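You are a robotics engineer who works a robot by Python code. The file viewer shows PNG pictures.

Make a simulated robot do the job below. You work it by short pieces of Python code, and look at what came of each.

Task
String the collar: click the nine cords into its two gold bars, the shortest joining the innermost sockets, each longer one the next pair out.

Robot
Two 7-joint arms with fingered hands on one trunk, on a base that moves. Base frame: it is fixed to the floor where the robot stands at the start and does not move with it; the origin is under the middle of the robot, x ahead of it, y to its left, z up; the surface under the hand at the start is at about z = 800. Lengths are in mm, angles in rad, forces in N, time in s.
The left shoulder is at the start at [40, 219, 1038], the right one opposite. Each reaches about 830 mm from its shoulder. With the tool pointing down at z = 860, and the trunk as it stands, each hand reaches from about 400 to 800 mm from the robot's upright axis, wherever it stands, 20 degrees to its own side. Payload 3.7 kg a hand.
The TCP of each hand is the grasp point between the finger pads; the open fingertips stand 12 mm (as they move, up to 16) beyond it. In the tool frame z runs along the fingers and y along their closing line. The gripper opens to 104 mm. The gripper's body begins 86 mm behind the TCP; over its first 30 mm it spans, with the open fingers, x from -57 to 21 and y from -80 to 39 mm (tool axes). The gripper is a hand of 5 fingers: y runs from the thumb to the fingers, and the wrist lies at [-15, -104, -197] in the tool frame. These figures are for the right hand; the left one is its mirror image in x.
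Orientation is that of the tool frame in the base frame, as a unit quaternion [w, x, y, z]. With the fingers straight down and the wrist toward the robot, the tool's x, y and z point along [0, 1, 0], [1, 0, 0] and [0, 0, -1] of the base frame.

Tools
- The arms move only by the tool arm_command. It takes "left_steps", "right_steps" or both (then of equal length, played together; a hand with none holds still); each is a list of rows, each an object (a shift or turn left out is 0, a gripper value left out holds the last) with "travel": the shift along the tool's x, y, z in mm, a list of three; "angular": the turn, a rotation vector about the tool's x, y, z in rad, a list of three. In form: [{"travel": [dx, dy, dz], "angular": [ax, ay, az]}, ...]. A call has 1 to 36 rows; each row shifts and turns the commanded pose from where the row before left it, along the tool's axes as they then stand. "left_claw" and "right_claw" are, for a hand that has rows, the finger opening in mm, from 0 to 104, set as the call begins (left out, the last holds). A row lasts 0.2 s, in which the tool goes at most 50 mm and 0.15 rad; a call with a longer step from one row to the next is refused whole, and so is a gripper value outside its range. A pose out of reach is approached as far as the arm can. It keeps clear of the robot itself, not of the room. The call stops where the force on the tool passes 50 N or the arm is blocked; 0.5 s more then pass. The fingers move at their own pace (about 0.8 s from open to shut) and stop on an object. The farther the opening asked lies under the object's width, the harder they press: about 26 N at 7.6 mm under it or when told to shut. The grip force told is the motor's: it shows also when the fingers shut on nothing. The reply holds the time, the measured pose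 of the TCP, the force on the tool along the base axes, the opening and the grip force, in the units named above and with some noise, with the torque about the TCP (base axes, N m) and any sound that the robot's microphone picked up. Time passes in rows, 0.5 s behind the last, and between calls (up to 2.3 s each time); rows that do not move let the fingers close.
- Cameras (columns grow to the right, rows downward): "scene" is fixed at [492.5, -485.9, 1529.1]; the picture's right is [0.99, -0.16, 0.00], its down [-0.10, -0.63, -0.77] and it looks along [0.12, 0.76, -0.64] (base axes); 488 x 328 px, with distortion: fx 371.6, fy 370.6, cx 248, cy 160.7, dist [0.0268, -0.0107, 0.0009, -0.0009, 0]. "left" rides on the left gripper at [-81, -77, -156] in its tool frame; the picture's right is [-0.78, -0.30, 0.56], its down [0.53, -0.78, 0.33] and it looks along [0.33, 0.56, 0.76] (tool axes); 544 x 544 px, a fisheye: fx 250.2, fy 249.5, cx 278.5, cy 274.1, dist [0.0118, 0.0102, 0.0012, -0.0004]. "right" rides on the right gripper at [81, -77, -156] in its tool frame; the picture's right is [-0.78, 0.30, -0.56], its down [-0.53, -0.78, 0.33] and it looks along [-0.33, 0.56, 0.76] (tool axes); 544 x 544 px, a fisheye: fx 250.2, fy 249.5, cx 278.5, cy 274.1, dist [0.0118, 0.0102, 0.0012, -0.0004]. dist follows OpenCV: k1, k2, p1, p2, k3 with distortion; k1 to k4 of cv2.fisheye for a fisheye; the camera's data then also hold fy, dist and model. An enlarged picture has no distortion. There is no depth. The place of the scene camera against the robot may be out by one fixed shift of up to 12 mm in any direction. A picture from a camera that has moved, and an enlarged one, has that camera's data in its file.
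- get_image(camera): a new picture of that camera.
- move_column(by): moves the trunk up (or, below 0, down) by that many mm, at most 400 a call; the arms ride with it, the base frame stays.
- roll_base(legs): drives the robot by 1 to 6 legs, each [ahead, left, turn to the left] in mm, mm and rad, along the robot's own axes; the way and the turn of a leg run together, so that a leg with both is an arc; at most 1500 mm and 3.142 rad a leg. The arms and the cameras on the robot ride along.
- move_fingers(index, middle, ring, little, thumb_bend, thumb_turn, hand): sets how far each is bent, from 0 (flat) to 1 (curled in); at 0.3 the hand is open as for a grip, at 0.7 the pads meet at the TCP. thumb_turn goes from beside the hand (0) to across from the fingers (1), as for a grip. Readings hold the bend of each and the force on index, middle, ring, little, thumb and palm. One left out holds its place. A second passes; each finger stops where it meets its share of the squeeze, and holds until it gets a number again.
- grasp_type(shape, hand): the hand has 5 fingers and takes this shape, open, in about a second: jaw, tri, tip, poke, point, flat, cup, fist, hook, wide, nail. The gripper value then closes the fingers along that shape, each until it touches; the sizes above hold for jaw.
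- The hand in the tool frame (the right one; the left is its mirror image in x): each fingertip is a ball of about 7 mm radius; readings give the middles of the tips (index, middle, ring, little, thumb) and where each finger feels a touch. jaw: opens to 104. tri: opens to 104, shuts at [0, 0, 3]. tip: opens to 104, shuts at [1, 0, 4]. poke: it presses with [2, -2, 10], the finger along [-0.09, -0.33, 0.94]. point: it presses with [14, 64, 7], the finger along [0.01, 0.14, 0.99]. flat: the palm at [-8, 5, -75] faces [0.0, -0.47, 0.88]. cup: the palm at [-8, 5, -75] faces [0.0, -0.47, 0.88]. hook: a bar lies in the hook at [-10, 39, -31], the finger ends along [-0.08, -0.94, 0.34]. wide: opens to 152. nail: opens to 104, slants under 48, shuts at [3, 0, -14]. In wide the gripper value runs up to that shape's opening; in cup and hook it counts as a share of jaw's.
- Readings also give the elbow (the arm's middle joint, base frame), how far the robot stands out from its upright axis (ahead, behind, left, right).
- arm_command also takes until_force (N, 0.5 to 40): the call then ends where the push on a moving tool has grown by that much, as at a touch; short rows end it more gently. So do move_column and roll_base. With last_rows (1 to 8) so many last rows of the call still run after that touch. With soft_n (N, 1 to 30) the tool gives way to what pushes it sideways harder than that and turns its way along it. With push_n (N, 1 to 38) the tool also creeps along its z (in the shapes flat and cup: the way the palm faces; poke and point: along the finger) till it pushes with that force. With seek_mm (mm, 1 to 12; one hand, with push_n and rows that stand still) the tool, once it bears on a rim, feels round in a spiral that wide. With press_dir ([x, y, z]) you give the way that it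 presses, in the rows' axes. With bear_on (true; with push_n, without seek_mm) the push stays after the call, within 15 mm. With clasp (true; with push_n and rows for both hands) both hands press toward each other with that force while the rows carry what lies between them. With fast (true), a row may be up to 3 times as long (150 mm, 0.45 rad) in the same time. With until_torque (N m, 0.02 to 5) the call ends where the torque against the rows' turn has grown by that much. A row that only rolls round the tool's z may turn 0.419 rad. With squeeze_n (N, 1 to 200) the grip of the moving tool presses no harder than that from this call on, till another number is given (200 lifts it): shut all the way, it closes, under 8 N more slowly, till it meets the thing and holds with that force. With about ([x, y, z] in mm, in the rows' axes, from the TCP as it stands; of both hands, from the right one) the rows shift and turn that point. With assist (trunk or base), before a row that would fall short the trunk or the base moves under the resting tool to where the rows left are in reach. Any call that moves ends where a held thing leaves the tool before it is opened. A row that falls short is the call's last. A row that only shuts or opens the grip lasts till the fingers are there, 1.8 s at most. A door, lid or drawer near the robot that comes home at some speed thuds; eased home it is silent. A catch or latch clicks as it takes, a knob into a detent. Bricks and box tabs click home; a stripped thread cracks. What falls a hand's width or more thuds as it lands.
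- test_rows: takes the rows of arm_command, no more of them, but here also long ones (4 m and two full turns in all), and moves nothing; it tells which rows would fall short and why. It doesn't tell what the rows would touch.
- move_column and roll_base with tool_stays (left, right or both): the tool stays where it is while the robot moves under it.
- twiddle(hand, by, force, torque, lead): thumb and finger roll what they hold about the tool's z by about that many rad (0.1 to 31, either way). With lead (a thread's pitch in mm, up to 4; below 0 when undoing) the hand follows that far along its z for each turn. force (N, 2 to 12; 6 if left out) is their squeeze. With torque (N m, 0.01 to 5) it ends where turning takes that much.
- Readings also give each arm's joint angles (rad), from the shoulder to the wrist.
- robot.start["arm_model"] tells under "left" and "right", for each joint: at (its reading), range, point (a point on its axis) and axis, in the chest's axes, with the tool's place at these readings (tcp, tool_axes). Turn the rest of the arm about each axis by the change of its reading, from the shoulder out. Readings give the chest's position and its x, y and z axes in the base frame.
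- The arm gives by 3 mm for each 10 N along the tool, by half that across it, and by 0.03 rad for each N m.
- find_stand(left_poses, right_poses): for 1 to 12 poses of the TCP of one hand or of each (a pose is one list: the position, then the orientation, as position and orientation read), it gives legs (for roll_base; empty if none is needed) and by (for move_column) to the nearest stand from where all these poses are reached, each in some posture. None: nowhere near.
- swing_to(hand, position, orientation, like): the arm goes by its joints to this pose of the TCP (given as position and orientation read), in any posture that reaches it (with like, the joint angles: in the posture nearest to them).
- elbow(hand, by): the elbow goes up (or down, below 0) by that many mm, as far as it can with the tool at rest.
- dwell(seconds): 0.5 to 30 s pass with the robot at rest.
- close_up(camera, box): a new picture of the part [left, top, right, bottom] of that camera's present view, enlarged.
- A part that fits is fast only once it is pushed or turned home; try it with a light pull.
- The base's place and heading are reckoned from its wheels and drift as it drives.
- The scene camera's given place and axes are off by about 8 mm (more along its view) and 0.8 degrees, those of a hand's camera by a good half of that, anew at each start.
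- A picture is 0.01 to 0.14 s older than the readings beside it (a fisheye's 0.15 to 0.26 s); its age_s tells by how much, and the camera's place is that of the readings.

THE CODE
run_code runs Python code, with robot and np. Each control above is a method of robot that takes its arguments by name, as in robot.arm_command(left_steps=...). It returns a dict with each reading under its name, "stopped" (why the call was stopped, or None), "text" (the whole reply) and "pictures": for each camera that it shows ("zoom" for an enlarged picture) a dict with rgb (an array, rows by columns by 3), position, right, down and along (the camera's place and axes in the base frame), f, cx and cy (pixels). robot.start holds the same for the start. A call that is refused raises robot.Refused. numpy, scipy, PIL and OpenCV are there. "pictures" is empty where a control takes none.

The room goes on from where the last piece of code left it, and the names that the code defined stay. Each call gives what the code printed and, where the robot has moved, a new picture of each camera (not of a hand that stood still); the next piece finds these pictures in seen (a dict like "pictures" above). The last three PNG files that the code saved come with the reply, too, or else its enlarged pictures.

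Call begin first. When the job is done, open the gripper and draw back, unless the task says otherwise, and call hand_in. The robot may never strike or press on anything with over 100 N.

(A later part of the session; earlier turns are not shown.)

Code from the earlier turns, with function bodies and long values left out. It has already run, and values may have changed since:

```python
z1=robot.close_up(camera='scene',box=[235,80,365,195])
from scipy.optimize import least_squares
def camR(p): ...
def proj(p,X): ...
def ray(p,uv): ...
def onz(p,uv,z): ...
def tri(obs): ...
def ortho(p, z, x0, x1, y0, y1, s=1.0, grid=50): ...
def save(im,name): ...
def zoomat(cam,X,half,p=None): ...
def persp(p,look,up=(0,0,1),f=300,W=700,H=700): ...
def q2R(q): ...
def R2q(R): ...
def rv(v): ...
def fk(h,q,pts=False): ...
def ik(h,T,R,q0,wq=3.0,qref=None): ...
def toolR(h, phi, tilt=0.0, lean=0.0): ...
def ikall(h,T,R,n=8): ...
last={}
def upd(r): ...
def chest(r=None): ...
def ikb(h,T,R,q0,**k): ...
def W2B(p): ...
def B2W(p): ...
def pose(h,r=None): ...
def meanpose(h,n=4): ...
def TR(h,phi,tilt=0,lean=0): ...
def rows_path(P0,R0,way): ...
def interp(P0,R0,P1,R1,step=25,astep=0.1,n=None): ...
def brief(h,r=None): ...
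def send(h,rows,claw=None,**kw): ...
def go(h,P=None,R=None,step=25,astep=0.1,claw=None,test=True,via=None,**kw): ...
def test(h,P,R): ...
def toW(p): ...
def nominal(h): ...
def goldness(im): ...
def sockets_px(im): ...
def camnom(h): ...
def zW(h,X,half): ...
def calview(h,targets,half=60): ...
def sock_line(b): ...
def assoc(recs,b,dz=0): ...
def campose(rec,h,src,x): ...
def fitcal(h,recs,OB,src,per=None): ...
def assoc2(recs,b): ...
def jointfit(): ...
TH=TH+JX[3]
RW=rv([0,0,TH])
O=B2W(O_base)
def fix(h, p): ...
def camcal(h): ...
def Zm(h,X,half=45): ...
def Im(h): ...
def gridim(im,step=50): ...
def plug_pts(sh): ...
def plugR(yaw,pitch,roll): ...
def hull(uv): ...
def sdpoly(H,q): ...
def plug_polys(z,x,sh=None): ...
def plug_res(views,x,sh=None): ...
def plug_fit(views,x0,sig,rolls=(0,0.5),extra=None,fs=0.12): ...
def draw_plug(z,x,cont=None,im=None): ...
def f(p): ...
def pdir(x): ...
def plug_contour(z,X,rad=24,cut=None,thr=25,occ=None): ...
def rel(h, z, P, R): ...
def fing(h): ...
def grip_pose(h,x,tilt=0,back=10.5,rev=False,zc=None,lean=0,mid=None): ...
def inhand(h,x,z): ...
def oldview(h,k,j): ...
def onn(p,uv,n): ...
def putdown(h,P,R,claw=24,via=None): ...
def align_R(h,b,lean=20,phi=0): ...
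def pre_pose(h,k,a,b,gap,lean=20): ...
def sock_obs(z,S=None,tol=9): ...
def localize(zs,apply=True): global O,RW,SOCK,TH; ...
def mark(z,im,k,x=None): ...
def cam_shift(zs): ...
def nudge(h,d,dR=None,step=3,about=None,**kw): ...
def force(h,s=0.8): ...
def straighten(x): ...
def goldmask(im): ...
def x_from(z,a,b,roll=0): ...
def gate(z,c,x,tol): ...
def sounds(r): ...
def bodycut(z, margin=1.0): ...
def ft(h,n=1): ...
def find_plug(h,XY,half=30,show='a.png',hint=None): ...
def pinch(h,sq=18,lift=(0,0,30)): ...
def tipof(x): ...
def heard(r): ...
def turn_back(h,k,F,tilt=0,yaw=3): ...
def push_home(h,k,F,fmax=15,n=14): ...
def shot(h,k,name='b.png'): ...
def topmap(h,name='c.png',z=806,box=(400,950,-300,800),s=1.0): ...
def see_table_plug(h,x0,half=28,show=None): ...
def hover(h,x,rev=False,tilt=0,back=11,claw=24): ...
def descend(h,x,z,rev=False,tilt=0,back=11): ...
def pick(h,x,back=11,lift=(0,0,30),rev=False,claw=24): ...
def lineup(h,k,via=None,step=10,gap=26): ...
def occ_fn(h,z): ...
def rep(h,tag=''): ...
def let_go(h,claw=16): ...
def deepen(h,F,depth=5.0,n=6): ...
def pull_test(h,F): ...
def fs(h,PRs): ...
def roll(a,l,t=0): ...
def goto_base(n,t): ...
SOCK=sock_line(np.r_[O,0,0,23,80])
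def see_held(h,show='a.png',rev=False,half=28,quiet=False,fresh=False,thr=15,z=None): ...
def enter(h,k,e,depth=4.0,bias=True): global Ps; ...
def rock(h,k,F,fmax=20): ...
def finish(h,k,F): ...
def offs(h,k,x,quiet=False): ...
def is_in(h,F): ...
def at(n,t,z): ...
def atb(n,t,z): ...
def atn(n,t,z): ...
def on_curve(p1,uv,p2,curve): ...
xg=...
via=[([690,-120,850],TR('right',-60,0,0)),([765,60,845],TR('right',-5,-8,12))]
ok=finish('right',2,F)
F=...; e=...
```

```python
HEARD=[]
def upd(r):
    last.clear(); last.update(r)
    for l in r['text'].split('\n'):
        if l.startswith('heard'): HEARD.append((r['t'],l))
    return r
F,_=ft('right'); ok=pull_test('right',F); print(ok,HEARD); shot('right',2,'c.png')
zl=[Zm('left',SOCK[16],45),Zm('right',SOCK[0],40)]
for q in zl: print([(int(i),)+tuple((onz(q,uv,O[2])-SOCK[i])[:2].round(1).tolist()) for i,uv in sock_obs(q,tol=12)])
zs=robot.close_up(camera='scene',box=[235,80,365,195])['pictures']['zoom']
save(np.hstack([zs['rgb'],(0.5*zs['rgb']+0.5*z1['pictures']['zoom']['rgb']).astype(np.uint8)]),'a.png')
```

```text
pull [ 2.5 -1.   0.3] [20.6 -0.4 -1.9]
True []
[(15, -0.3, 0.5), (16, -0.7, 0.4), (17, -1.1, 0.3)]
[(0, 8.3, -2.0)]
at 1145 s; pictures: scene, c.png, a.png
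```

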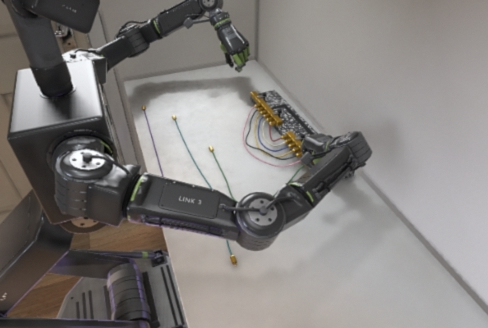

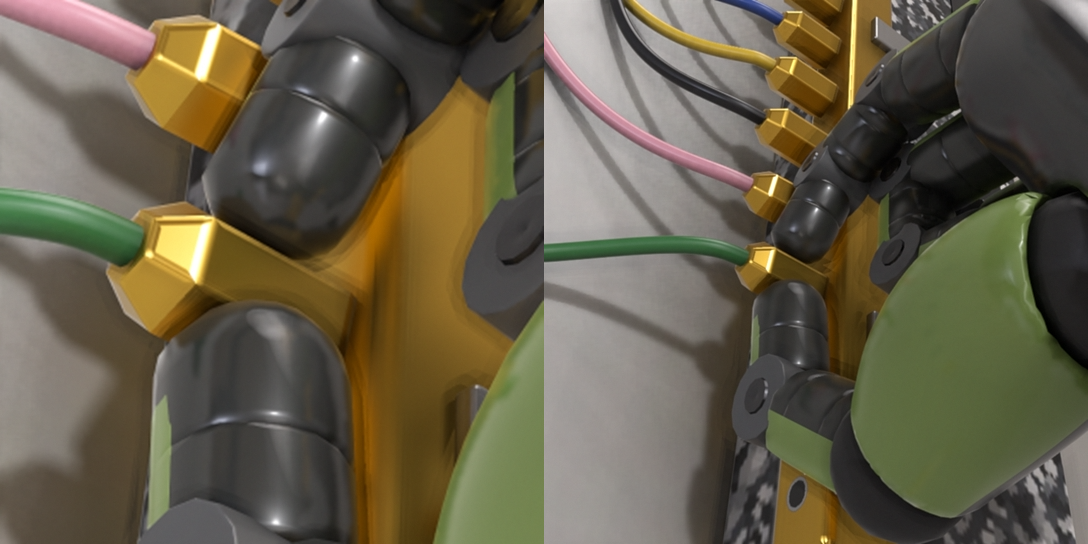

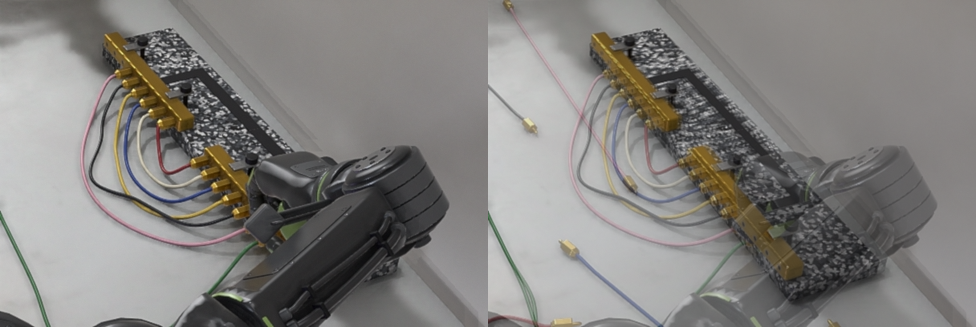

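```python
F,_=ft('right',2)
for i in range(8):
    if F[0]>5: break
    nudge('right',[-0.8,0.12*F[1],0.12*F[2]]); F=rep('right','  pull')
shot('right',2,'c.png'); print(HEARD)
nudge('right',[0.25*F[0],0,0]); F=rep('right'); print(let_go('right'))
go('right',[770,-20,880],TR('right',0,15)); upd(robot.dwell(seconds=0.5))
LZ=[Zm('right',SOCK[1]+[8,0,0],40),Zm('left',SOCK[16],45),Zm('left',SOCK[1]+[8,0,0],20),Zm('right',SOCK[16],25)]
for q in LZ: print([(int(i),)+tuple((onz(q,uv,O[2])-SOCK[i])[:2].round(1).tolist()) for i,uv in sock_obs(q,tol=12)])
zz3=Zm('right',SOCK[3]+[-3,0,0],32); save(np.hstack([zz3['rgb'],LZ[0]['rgb']]),'a.png')
```

```text
pull d=20.5 F=[ 3.6 -0.7  0.5] Tz=-0.01 i/t=19.9/18.9
  pull d=20.3 F=[ 5.7 -0.7 -0.9] Tz=-0.02 i/t=18.0/18.7
[]
 d=20.6 F=[ 1.5 -1.2 -1.8] Tz=0.03 i/t=20.0/18.7
  open [] [1.2, 0.0, 0.1, 0.1, 0.5, 0.0]
  away []
True
[(0, 7.6, -0.8)]
[(15, 0.6, -0.5), (16, 0.2, -0.6), (17, -0.2, -0.6)]
[(0, 7.8, 1.4), (1, 7.5, 1.2)]
[(16, 1.2, 1.6), (15, 2.0, 3.0)]
at 1157 s; pictures: scene, right, c.png, a.png
```

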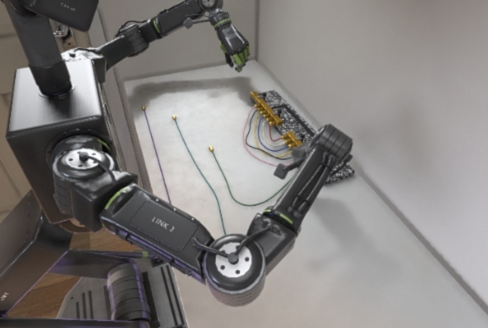

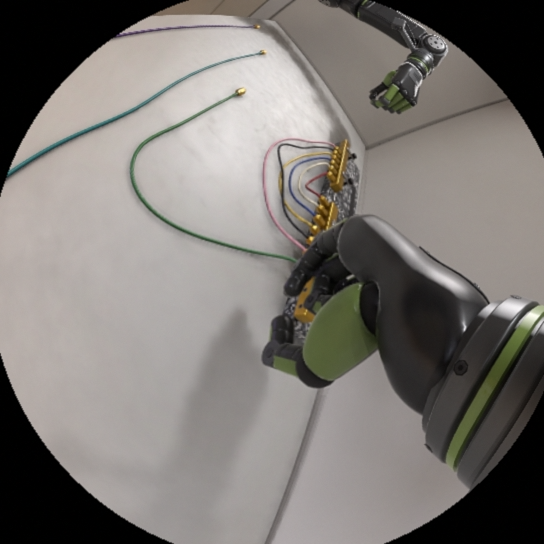

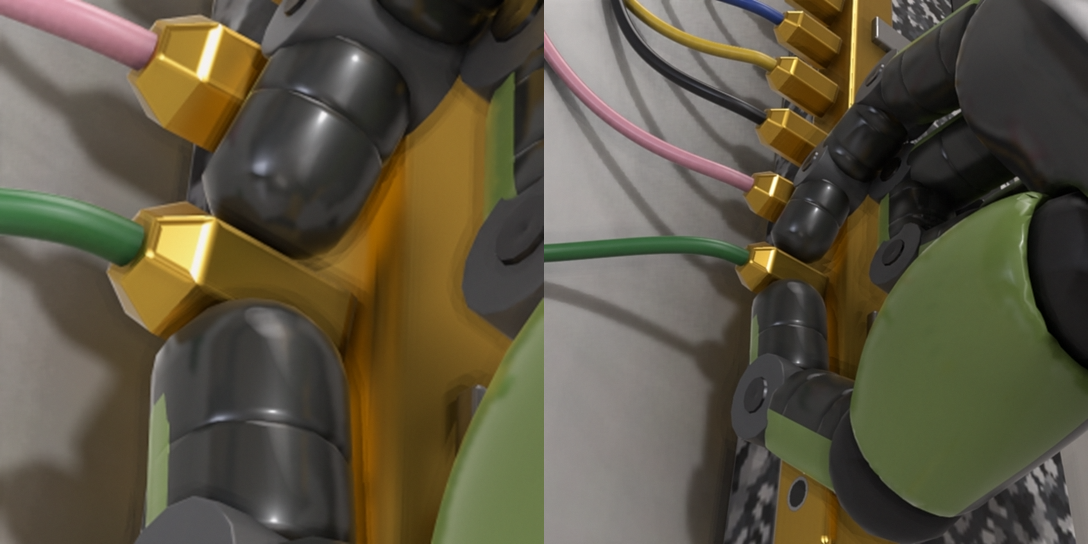

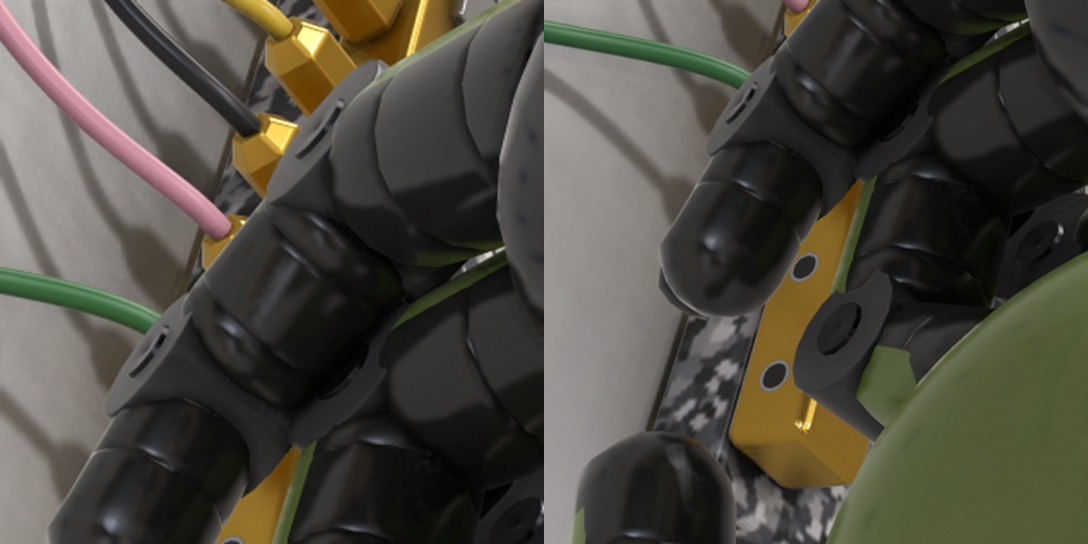

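```python
def sock_obs(z,S=None,tol=12):
    S=SOCK if S is None else S; out=[]
    for d in sockets_px(z['rgb']):
        X=onz(z,d[:2],S[0,2]); e=np.linalg.norm((S-X)[:,:2]*[0.6,1],axis=1); i=e.argmin()
        if e[i]<tol: out.append((i,np.array(d[:2])))
    return out
go('right',[760,-40,890],TR('right',-50,5)); upd(robot.dwell(seconds=0.5)); LZ=LZ[:3]+[Zm('right',SOCK[1]+[8,0,0],35)]
print(test('right',[835,10,890],TR('right',-130,0))[:100])
go('right',[835,10,890],TR('right',-130,0)); upd(robot.dwell(seconds=0.5))
a_=Zm('right',SOCK[3]+[-3,0,0],45); b_=Zm('right',SOCK[7]+[-3,0,0],45)
save(np.hstack([a_['rgb'],b_['rgb']]),'a.png')
def localize(zs,apply=True):
    global TH,RW,O,SOCK
    ob=[(z,i,uv) for z in zs for i,uv in sock_obs(z)]
    def f(p):
        S=sock_line(np.r_[O+[p[0],p[1],0],p[2],0,23,80])
        return np.concatenate([(proj(z,S[i])-uv)/z['f']*np.linalg.norm(S[i]-z['position']) for z,i,uv in ob])
    s=least_squares(f,np.zeros(3),loss='soft_l1',f_scale=0.7); print('  localize',len(ob),s.x[:2].round(2),round(s.x[2]*1e3,1),'mrad rms',s.fun.std().round(2))
    if apply:
        Ob=W2B(O+[s.x[0],s.x[1],0]); TH=TH+s.x[2]; RW=rv([0,0,TH]); O=B2W(Ob); SOCK=sock_line(np.r_[O,0,0,23,80]); print('  O',O,np.degrees(TH))
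localize(LZ)
```

```text
every row is in reach
right fingertips at the last pose, as now bent (base frame): [[821.0, 215.0, 9
  localize 8 [ 3.91 -0.41] 18.5 mrad rms 0.39
  O [840.45 245.73 832.3 ] 15.571740680096056
at 1164 s; pictures: scene, right, a.png
```

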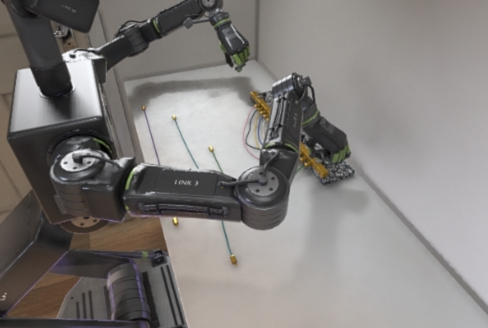

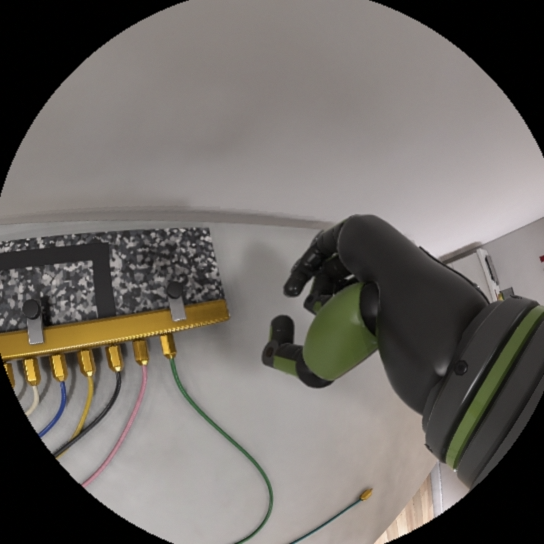

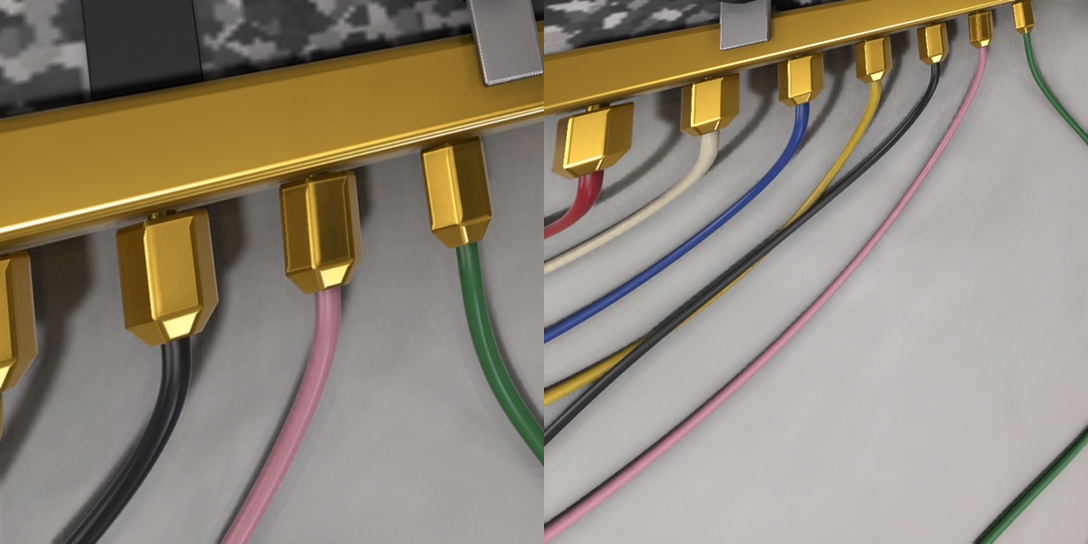

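```python
def push_home(h,k,F,fmax=11,n=14):
    n0=len(HEARD)
    for i in range(n):
        r=nudge(h,[1.5 if F[0]>-5 else 0.9,0.12*F[1],0.12*F[2]]); F=rep(h,'  push')
        if len(HEARD)>n0: print('  ',HEARD[n0:]); return True,F
        if F[0]<-fmax: break
    return False,F
def rock(h,k,F,fmax=13):
    Gp=SOCK[k]-[13,0,0]; sg=1 if h=='left' else -1; n0=len(HEARD)
    for w,d in[([0,0.04,0],[0,0,0]),([0,0,0],[0,0.8*sg,0]),([0,0,0],[0,0,-0.8]),([0,-0.03,0],[0,-0.8*sg,0.8])]:
        r=nudge(h,np.array(d)+[0.2,0,0],rv(w),about=Gp); F=rep(h,'  rock')
        if len(HEARD)>n0: print('  ',HEARD[n0:]); return True,F
    return push_home(h,k,F,fmax=fmax,n=2)
def flush(h,F):
    for i in range(5):
        if i>=2 and F[0]<-10.3 or F[0]<-12: break
        nudge(h,[0.8,0.12*F[1],0.12*F[2]]); F=rep(h,'  flush')
    return F
def finish(h,k,F):
    n0=len(HEARD); F=turn_back(h,k,F,tilt=-1); ok=len(HEARD)>n0
    if not ok: ok,F=push_home(h,k,F)
    if not ok: ok,F=rock(h,k,F)
    if ok: F=flush(h,F)
    shot(h,k,'c.png')
    if ok and pull_test(h,F): return let_go(h)
    return False
go('right',[745,-110,930],TR('right',-20,10),via=[([780,-40,920],TR('right',-80,5))])
xgl=find_plug('left',[618,274],half=22,hint=88,show=None)
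go('left',[695,320,890],TR('left',70,0)); print(last['stands out'])
x,z,a,b=pick('left',xgl,back=10.5,lift=(0,0,28))
x,e=lineup('left',15,via=[([688,405,828],TR('left',70,0,0)),([753,440,830],TR('left',30,-3,-7))],step=9)
F,r=enter('left',15,e); F=deepen('left',F); shot('left',15); print(is_in('left',F),last['stands out'])
```

```text
plug [616.6 279.5] yaw 87.3 fit 0.04 155 of 156
[546.0, 408.0, 516.0, 572.0]
  hover [616.74 278.74 806.     1.52   0.    -0.04] 0.036 0.93 [546.0, 410.0, 430.0, 571.0]
  lateral corr [-0.5 -3.3] fit 0.049 0.9 yaw 86.8 roll 2
  touch z 793.8 True [1.2, 0.0, 0.1, 0.0, 0.0, 0.0]
  shut w=7.5 g=5.3 ff=[6.0, 0.0, 0.1, 0.0, 7.7, 0.1] tips=[-5.1, 6.9, -13.5],[-3.4, -14.9, -15.2] touch=[[-3.7, 3.1, -12.2], None, None, None, [-2.8, -10.0, -11.6]]
  held None w=1.5 g=18.1 ff=[18.6, 0.1, 0.0, 0.0, 19.1, 0.0] tips=[-3.4, 5.8, -11.9],[-4.0, -13.1, -14.1] touch=[[-1.6, 1.0, -8.3], None, None, None, [-1.8, -8.8, -8.5]]
  in hand [  9.4   -4.27 -11.24] [ 0.98 -0.05 -0.19] tip [ 18.38  -4.75 -13.  ] ym -3.4 fit 0.017 163 of 178
  in hand [ 10.21  -2.39 -11.27] [ 0.98  0.1  -0.17] tip [ 19.2   -1.51 -12.81] ym -3.4 fit 0.021 166 of 179
  tip-socket [-28.39  -3.19  -0.83] angles [-8.9  0.8] cam shift [-0.3 -0.7  0.2] 0 0
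  tip-socket [-6.67  1.44  1.05] angles [0.2 0.2] cam shift [-0.3 -0.7  0.2] 0 0
  enter STOP d=2.1 F=[-1.4 -0.1 -0.3] Tz=0.01 i/t=21.7/20.5
  deepen[] d=2.3 F=[-3.2 -0.  -0.2] Tz=0.01 i/t=21.6/20.8
  deepen[] d=3.5 F=[-4.3 -0.8  0.2] Tz=0.03 i/t=22.1/20.6
True [637.0, 412.0, 467.0, 570.0]
at 1201 s; pictures: scene, right, left, a.png, b.png
```

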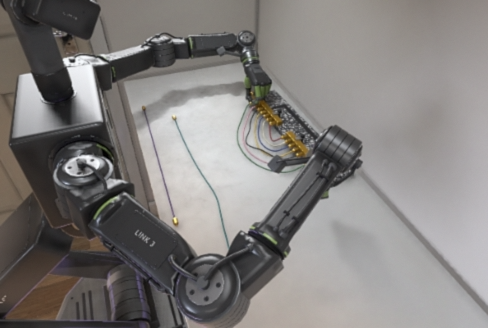

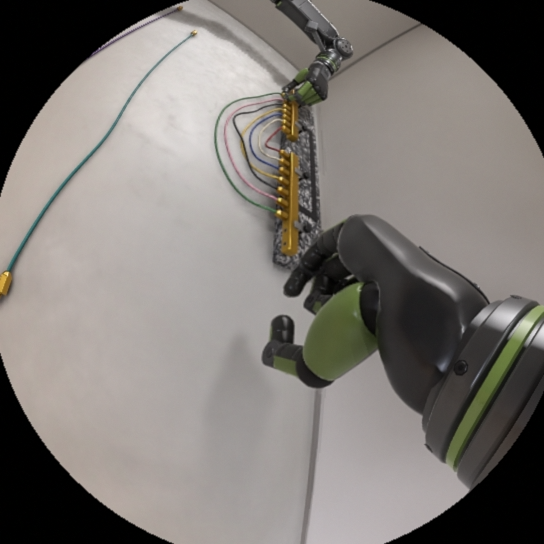

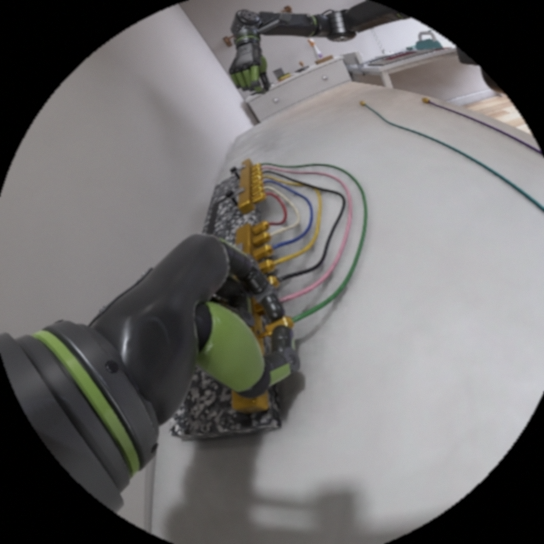

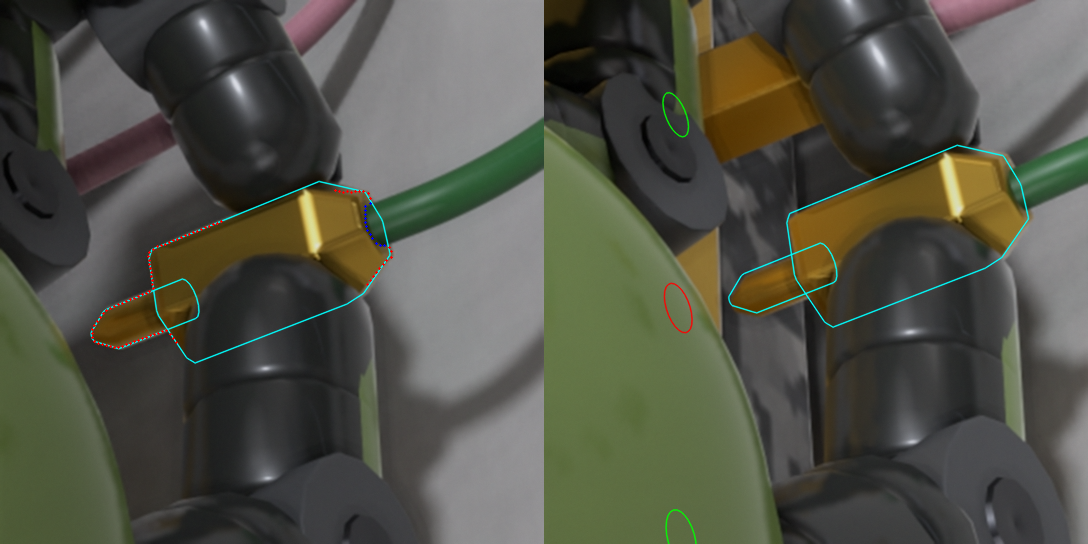

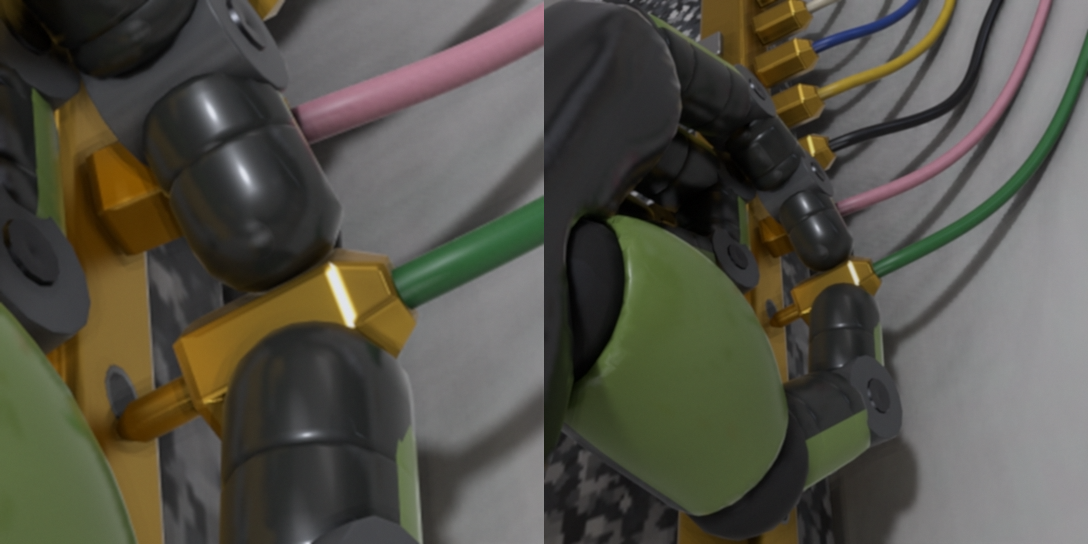

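```python
z=Zm('left',pose('left')[0]+[0,0,10],30); print(onn(z,(121,429),O[0])-onn(z,(123,397),O[0]), onn(z,(123,397),O[0])-SOCK[15])
nudge('left',[-20,0,0],step=3); upd(robot.dwell(seconds=0.5))
x,z,a,b=see_held('left',fresh=True,show='c.png'); print(fing('left'))
x,e=lineup('left',15,step=4)
```

```text
[0.   3.7  0.66] [ 0.   -0.04 -0.12]
  in hand [  8.15  -5.31 -11.56] [ 0.97 -0.02 -0.23] tip [ 17.06  -5.46 -13.7 ] ym -4.6 fit 0.025 153 of 174
w=1.1 g=18.2 ff=[22.5, 0.1, 0.1, 0.0, 21.4, 0.0] tips=[-3.7, 5.0, -12.7],[-2.8, -14.9, -14.4] touch=[[-2.4, 0.1, -8.0], None, None, None, [-3.4, -9.8, -11.5]]
  in hand [  8.17  -5.3  -11.52] [ 0.97 -0.01 -0.23] tip [ 17.08  -5.44 -13.63] ym -4.6 fit 0.027 154 of 176
  tip-socket [-26.54  -0.92  -0.67] angles [-0.3 -0.3] cam shift [-0.3 -0.7  0.2] 0 0
  tip-socket [-6.16 -0.22  1.06] angles [0.1 0.2] cam shift [-0.3 -0.7  0.2] 0 0
at 1207 s; pictures: scene, left, c.png, a.png
```

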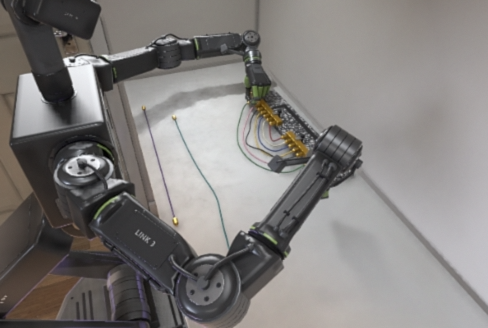

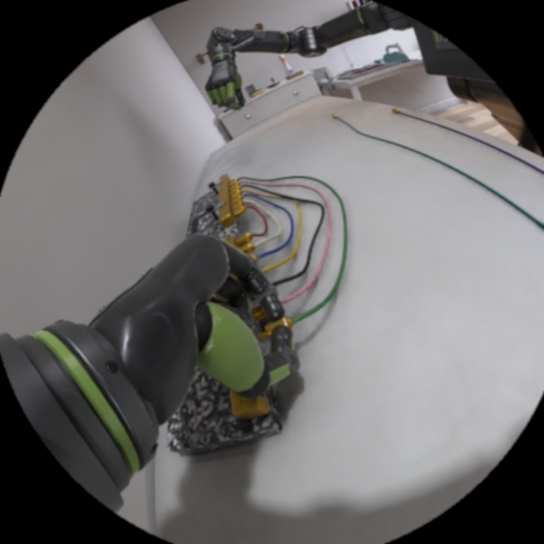

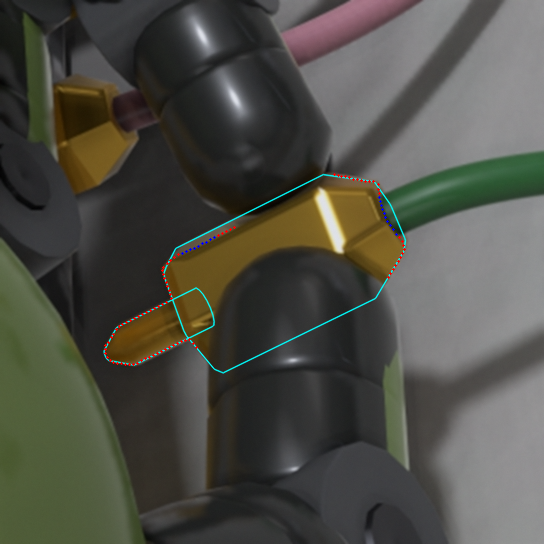

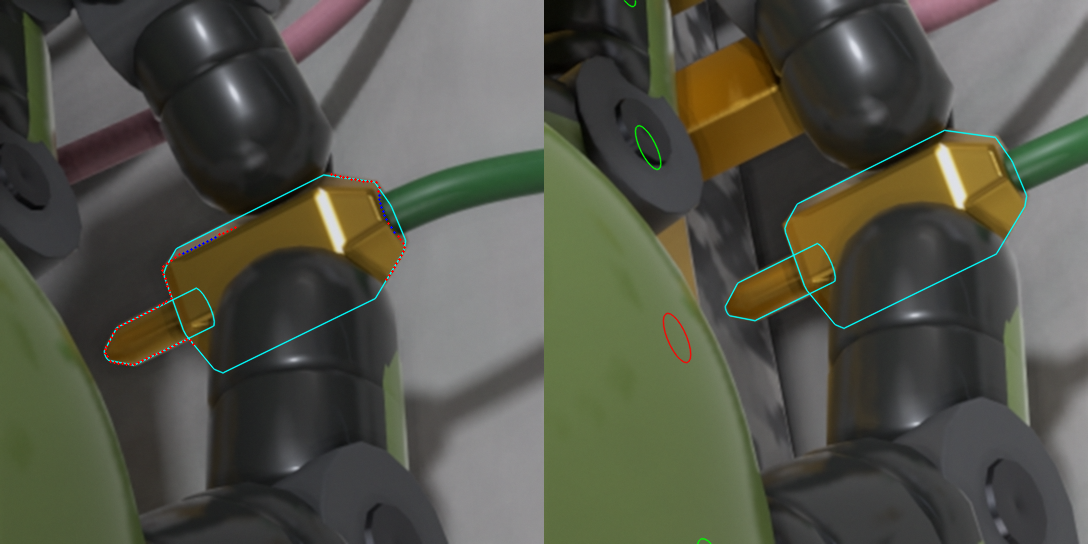

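```python
F,r=enter('left',15,e); F=deepen('left',F); shot('left',15); print(is_in('left',F))
```

```text
enter STOP d=4.3 F=[-2.5  0.5  0.4] Tz=0.06 i/t=22.3/22.0
  deepen[] d=4.2 F=[-3.9 -1.   0.2] Tz=0.01 i/t=22.4/21.4
  deepen[] d=2.7 F=[-5.9 -2.5  0.5] Tz=0.05 i/t=22.3/21.0
  deepen[] d=2.9 F=[-6.4 -1.8  0.9] Tz=0.05 i/t=22.1/20.8
False
at 1216 s; pictures: scene, left, b.png
```

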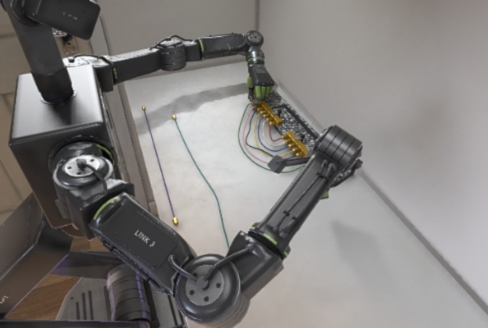

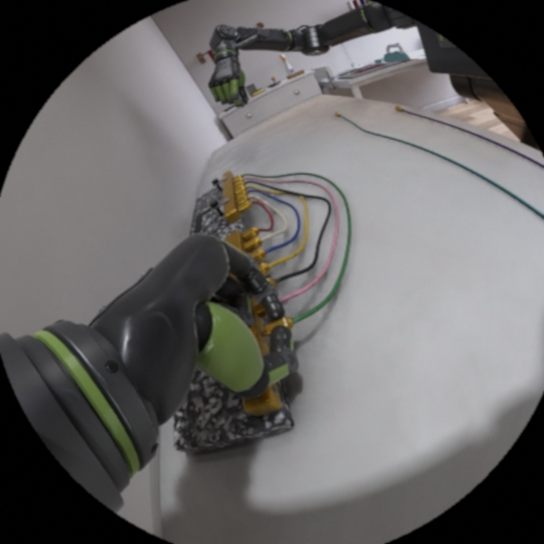

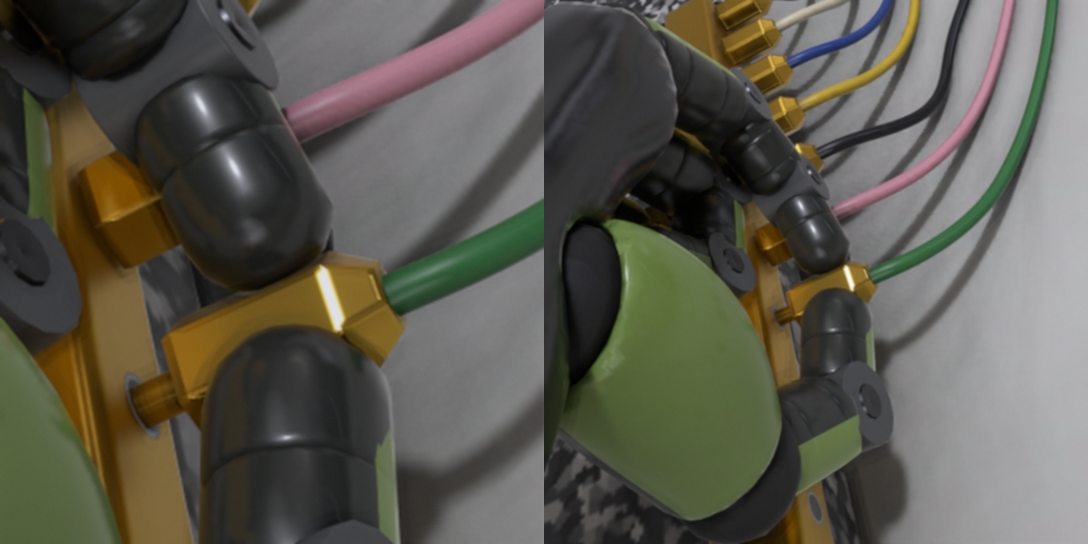

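```python
ok=finish('left',15,F); print(ok)
```

```text
turn[] d=5.8 F=[-6.6 -2.3 -1.1] Tz=-0.01 i/t=22.7/18.7
  turn[] d=6.4 F=[-4.6 -1.  -1.2] Tz=0.00 i/t=23.5/19.6
  turn[] d=8.4 F=[-4.8 -1.7 -1.4] Tz=0.01 i/t=25.1/20.2
  turn[] d=9.0 F=[-4.7 -0.9 -1.2] Tz=-0.04 i/t=28.2/21.2
  push d=9.1 F=[-7.2 -1.3  0.4] Tz=-0.03 i/t=30.2/21.9
  push d=10.2 F=[-8.  -1.  -0.8] Tz=0.02 i/t=26.5/21.9
  push d=10.2 F=[-9.6 -0.5  0.5] Tz=0.02 i/t=27.2/22.9
  push d=10.4 F=[-11.2  -1.3   0.2] Tz=0.02 i/t=27.4/22.5
  rock d=10.9 F=[-9.3 -1.4  1.1] Tz=0.01 i/t=24.8/22.3
  rock d=11.9 F=[-7.5 -2.3  1. ] Tz=0.04 i/t=25.0/21.8
   [(1230.8, 'heard: snap')]
  flush d=12.4 F=[-7.9 -1.4  1.2] Tz=0.07 i/t=25.3/23.0
  flush d=12.5 F=[-8.9 -1.2  1. ] Tz=0.07 i/t=25.1/23.1
  flush d=12.6 F=[-11.   -0.6  -0.4] Tz=0.11 i/t=24.0/24.2
  pull [ 2.3  1.1 -0.1] [10.2  1.5  0.4]
  open [] [0.1, 0.0, 0.0, 0.1, 0.1, 0.0]
  away []
True
at 1248 s; pictures: scene, left, c.png
```

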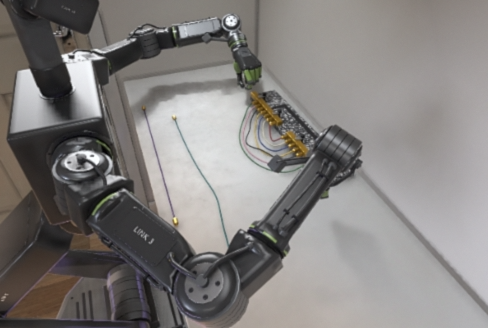

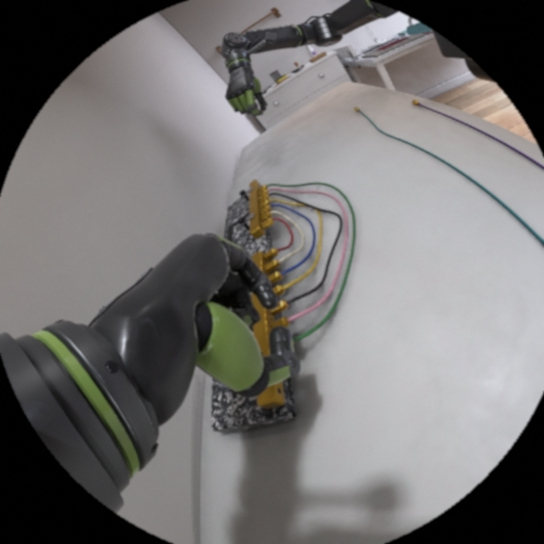

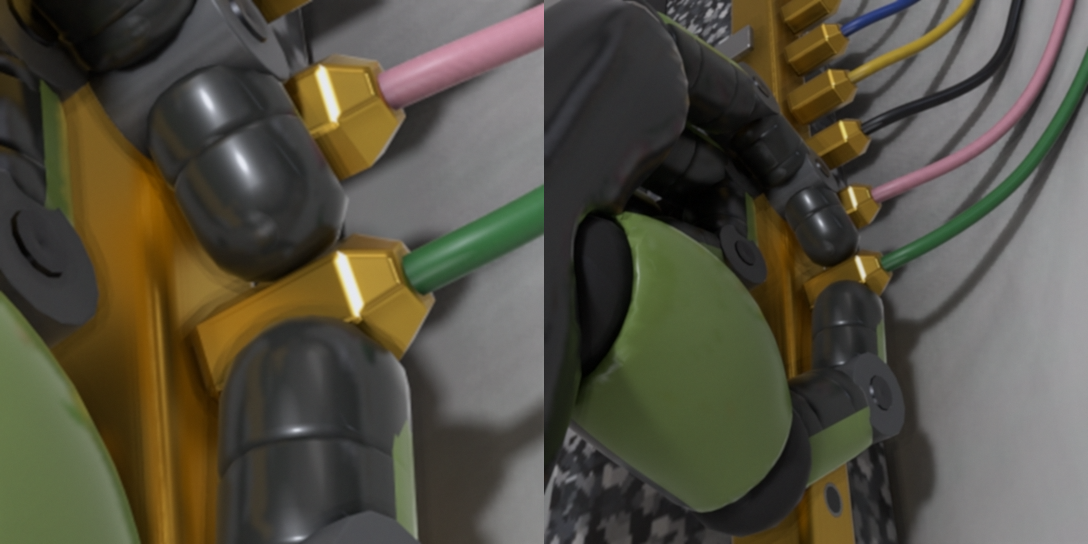

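```python
print(test('left',[835,500,895],TR('left',130,0))[:100])
go('left',[835,500,895],TR('left',130,0),via=[([790,480,900],TR('left',60,0))]); upd(robot.dwell(seconds=0.5)); print(last['stands out'],camcal('left')['position'])
def gapview(h,ks,half=40):
    ims=[]
    for k in ks:
        z=Zm(h,SOCK[k]-[8,0,0],22); ims.append(ortho(z,O[2],O[0]-26,O[0]+8,SOCK[k,1]-11.5,SOCK[k,1]+11.5,8,grid=0))
    return np.hstack(ims[::-1])
save(gapview('left',range(9,16)),'a.png')
```

```text
every row is in reach
left fingertips at the last pose, as now bent (base frame): [[682.0, 716.0, 90
[619.0, 410.0, 514.0, 571.0] [ 828.7   383.9  1053.57]
at 1253 s; pictures: scene, left, a.png
```

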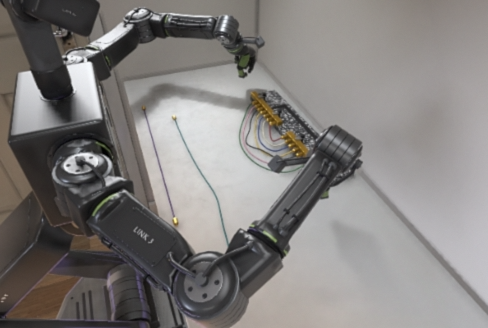

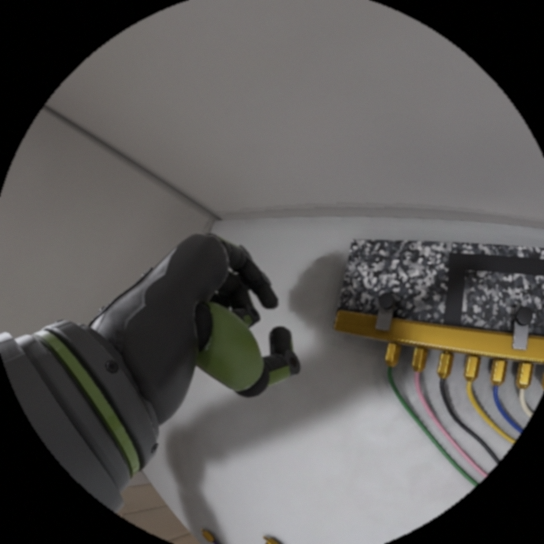

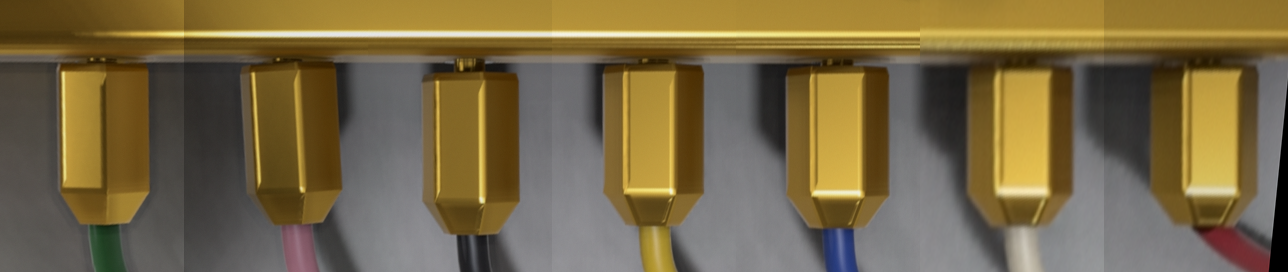

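```python
go('left',[745,270,960],TR('left',65,5),via=[([790,420,940],TR('left',90,0))]); print(last['stands out'])
go('right',[690,-70,950],TR('right',-60,5)); print(last['stands out'],B2W(last['robot x, y, heading'][:2]+[0]))
assert last['stands out'][2]<490
goto_base(55,100)
xr_=find_plug('right',[441,37],half=30,hint=-93,show='a.png')
xl_=find_plug('left',[478,576],half=30,hint=86,show='b.png')
for h,x_ in(('right',xr_),('left',xl_)):
    P,R=grip_pose(h,x_); print(test(h,P,R)[:200]); q,e,m=ikb(h,W2B(P),RW@R,last[h+'_joint angles']); c,A=chest(); print(q,m,B2W(c+A@fk(h,q,True)[2][3]))
```

```text
[547.0, 409.0, 460.0, 571.0]
[540.0, 409.0, 460.0, 584.0] [258.85 199.85   0.  ]
  base [ 51.5 100.9] -0.002 [540.0, 409.0, 460.0, 585.0] []
  plug [442.9  29.1] yaw -93.8 fit 0.045 152 of 152
  plug [475.6 591.1] yaw 87.3 fit 0.22 33 of 56
every row is in reach
right fingertips at the last pose, as now bent (base frame): [[433.0, 160.0, 807.0], [416.0, 144.0, 841.0], [416.0, 128.0, 849.0], [418.0, 117.0, 856.0], [402.0, 153.0, 809.0]]
[ 1.68  0.49 -1.85  2.28  0.88 -1.55  1.93] 0.2378627670810478 [ 380.72 -253.34 1060.35]
every row is in reach
left fingertips at the last pose, as now bent (base frame): [[318.0, 691.0, 808.0], [296.0, 697.0, 841.0], [289.0, 713.0, 850.0], [286.0, 723.0, 856.0], [286.0, 685.0, 809.0]]
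[ 0.64  1.68 -0.87  1.83  1.48 -0.69  0.19] 0.6852900700191076 [  88.89  632.61 1061.87]
at 1262 s; pictures: scene, right, left, a.png, b.png
```

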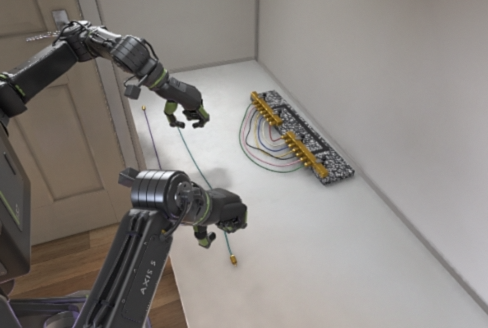

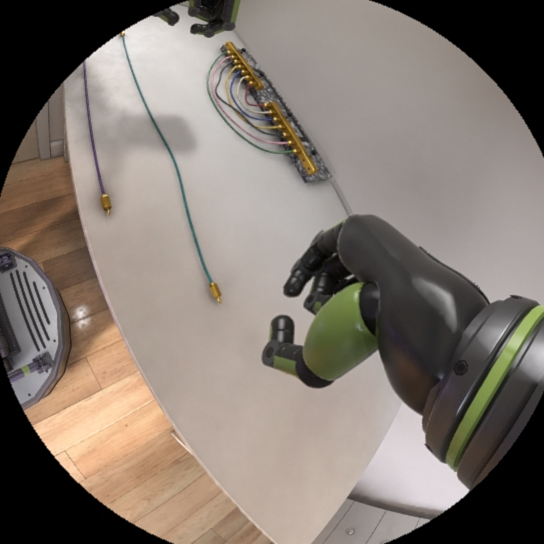

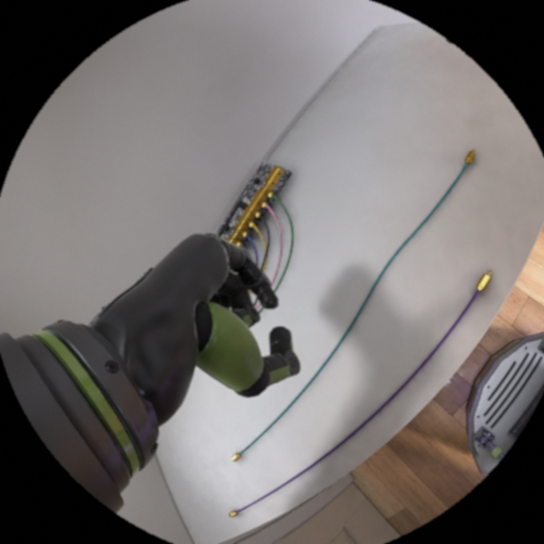

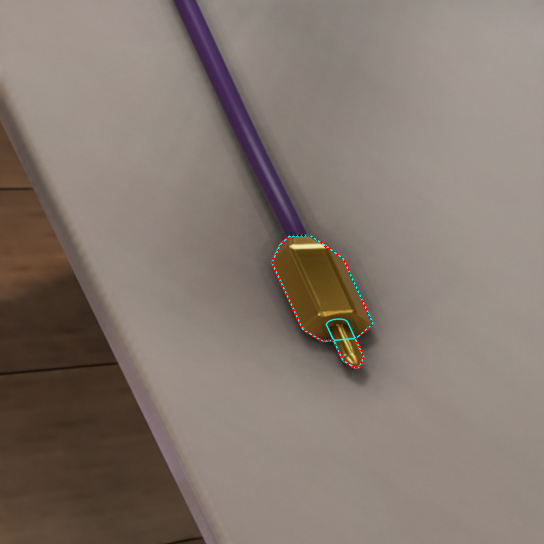

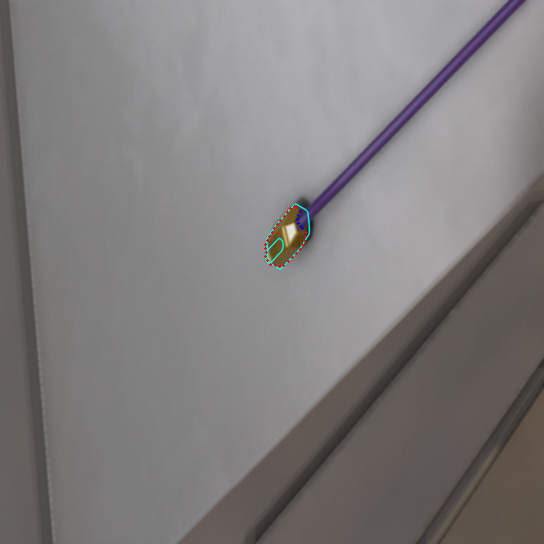

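```python
x,z,a,b=pick('right',xr_,back=10.5,lift=(3,18,30))
save(draw_plug(z,x,z['cont']),'c.png')
go('left',[500,540,880],TR('left',80,0)); print(last['stands out'],B2W(last['left_elbow']))
xl_=find_plug('left',[476,582],half=30,hint=87,show=None)
x,z,a,b=pick('left',xl_,back=10.5,lift=(3,-12,30)); print(last['stands out'],B2W(last['left_elbow']))
```

```text
hover [441.3   27.   806.    -1.63   0.     0.06] 0.026 1.0 [540.0, 411.0, 461.0, 408.0]
  lateral corr [-1.7  1.5] fit 0.038 0.8 yaw -92.7 roll 59
  touch z 792.7 True [0.2, 0.0, 0.0, 0.0, 0.1, 0.1]
  shut w=9.4 g=5.0 ff=[4.5, 0.1, 0.0, 0.0, 3.2, 0.0] tips=[3.3, 9.4, -15.4],[3.2, -13.2, -15.5] touch=[[4.4, 7.8, -11.7], None, None, None, [3.2, -7.8, -13.3]]
  held None w=3.4 g=17.6 ff=[17.2, 0.0, 0.0, 0.1, 17.0, 0.0] tips=[3.7, 7.8, -14.7],[2.9, -12.0, -13.7] touch=[[3.8, 4.0, -10.0], None, None, None, [3.7, -7.1, -9.3]]
  in hand [ -9.94  -1.83 -12.3 ] [-0.98 -0.04 -0.2 ] tip [-18.92  -2.22 -14.11] ym -1.8 fit 0.038 189 of 252
[509.0, 410.0, 596.0, 401.0] [ 115.25  636.32 1040.1 ]
  plug [476.4 592.1] yaw 86.1 fit 0.048 208 of 211
  hover [475.64 591.99 806.     1.5   -0.    -0.02] 0.033 0.94 [475.0, 412.0, 595.0, 401.0]
  lateral corr [-0.2 -1.3] fit 0.048 0.17 yaw 84.1 roll 10
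Traceback (most recent call last):
  File "code116", line 6, in <module>
    x,z,a,b=pick('left',xl_,back=10.5,lift=(3,-12,30)); print(last['stands out'],B2W(last['left_elbow']))
            ~~~~^^^^^^^^^^^^^^^^^^^^^^^^^^^^^^^^^^^^^^
  File "code59", line 34, in pick
    x,z=descend(h,x,z,back=back,rev=rev)
        ~~~~~~~^^^^^^^^^^^^^^^^^^^^^^^^^
  File "code59", line 26, in descend
    assert np.abs(d[:2]).max()<5 and z['inl']>0.5
           ^^^^^^^^^^^^^^^^^^^^^^^^^^^^^^^^^^^^^^
AssertionError
at 1282 s; pictures: scene, right, left, a.png, c.png, b.png
```

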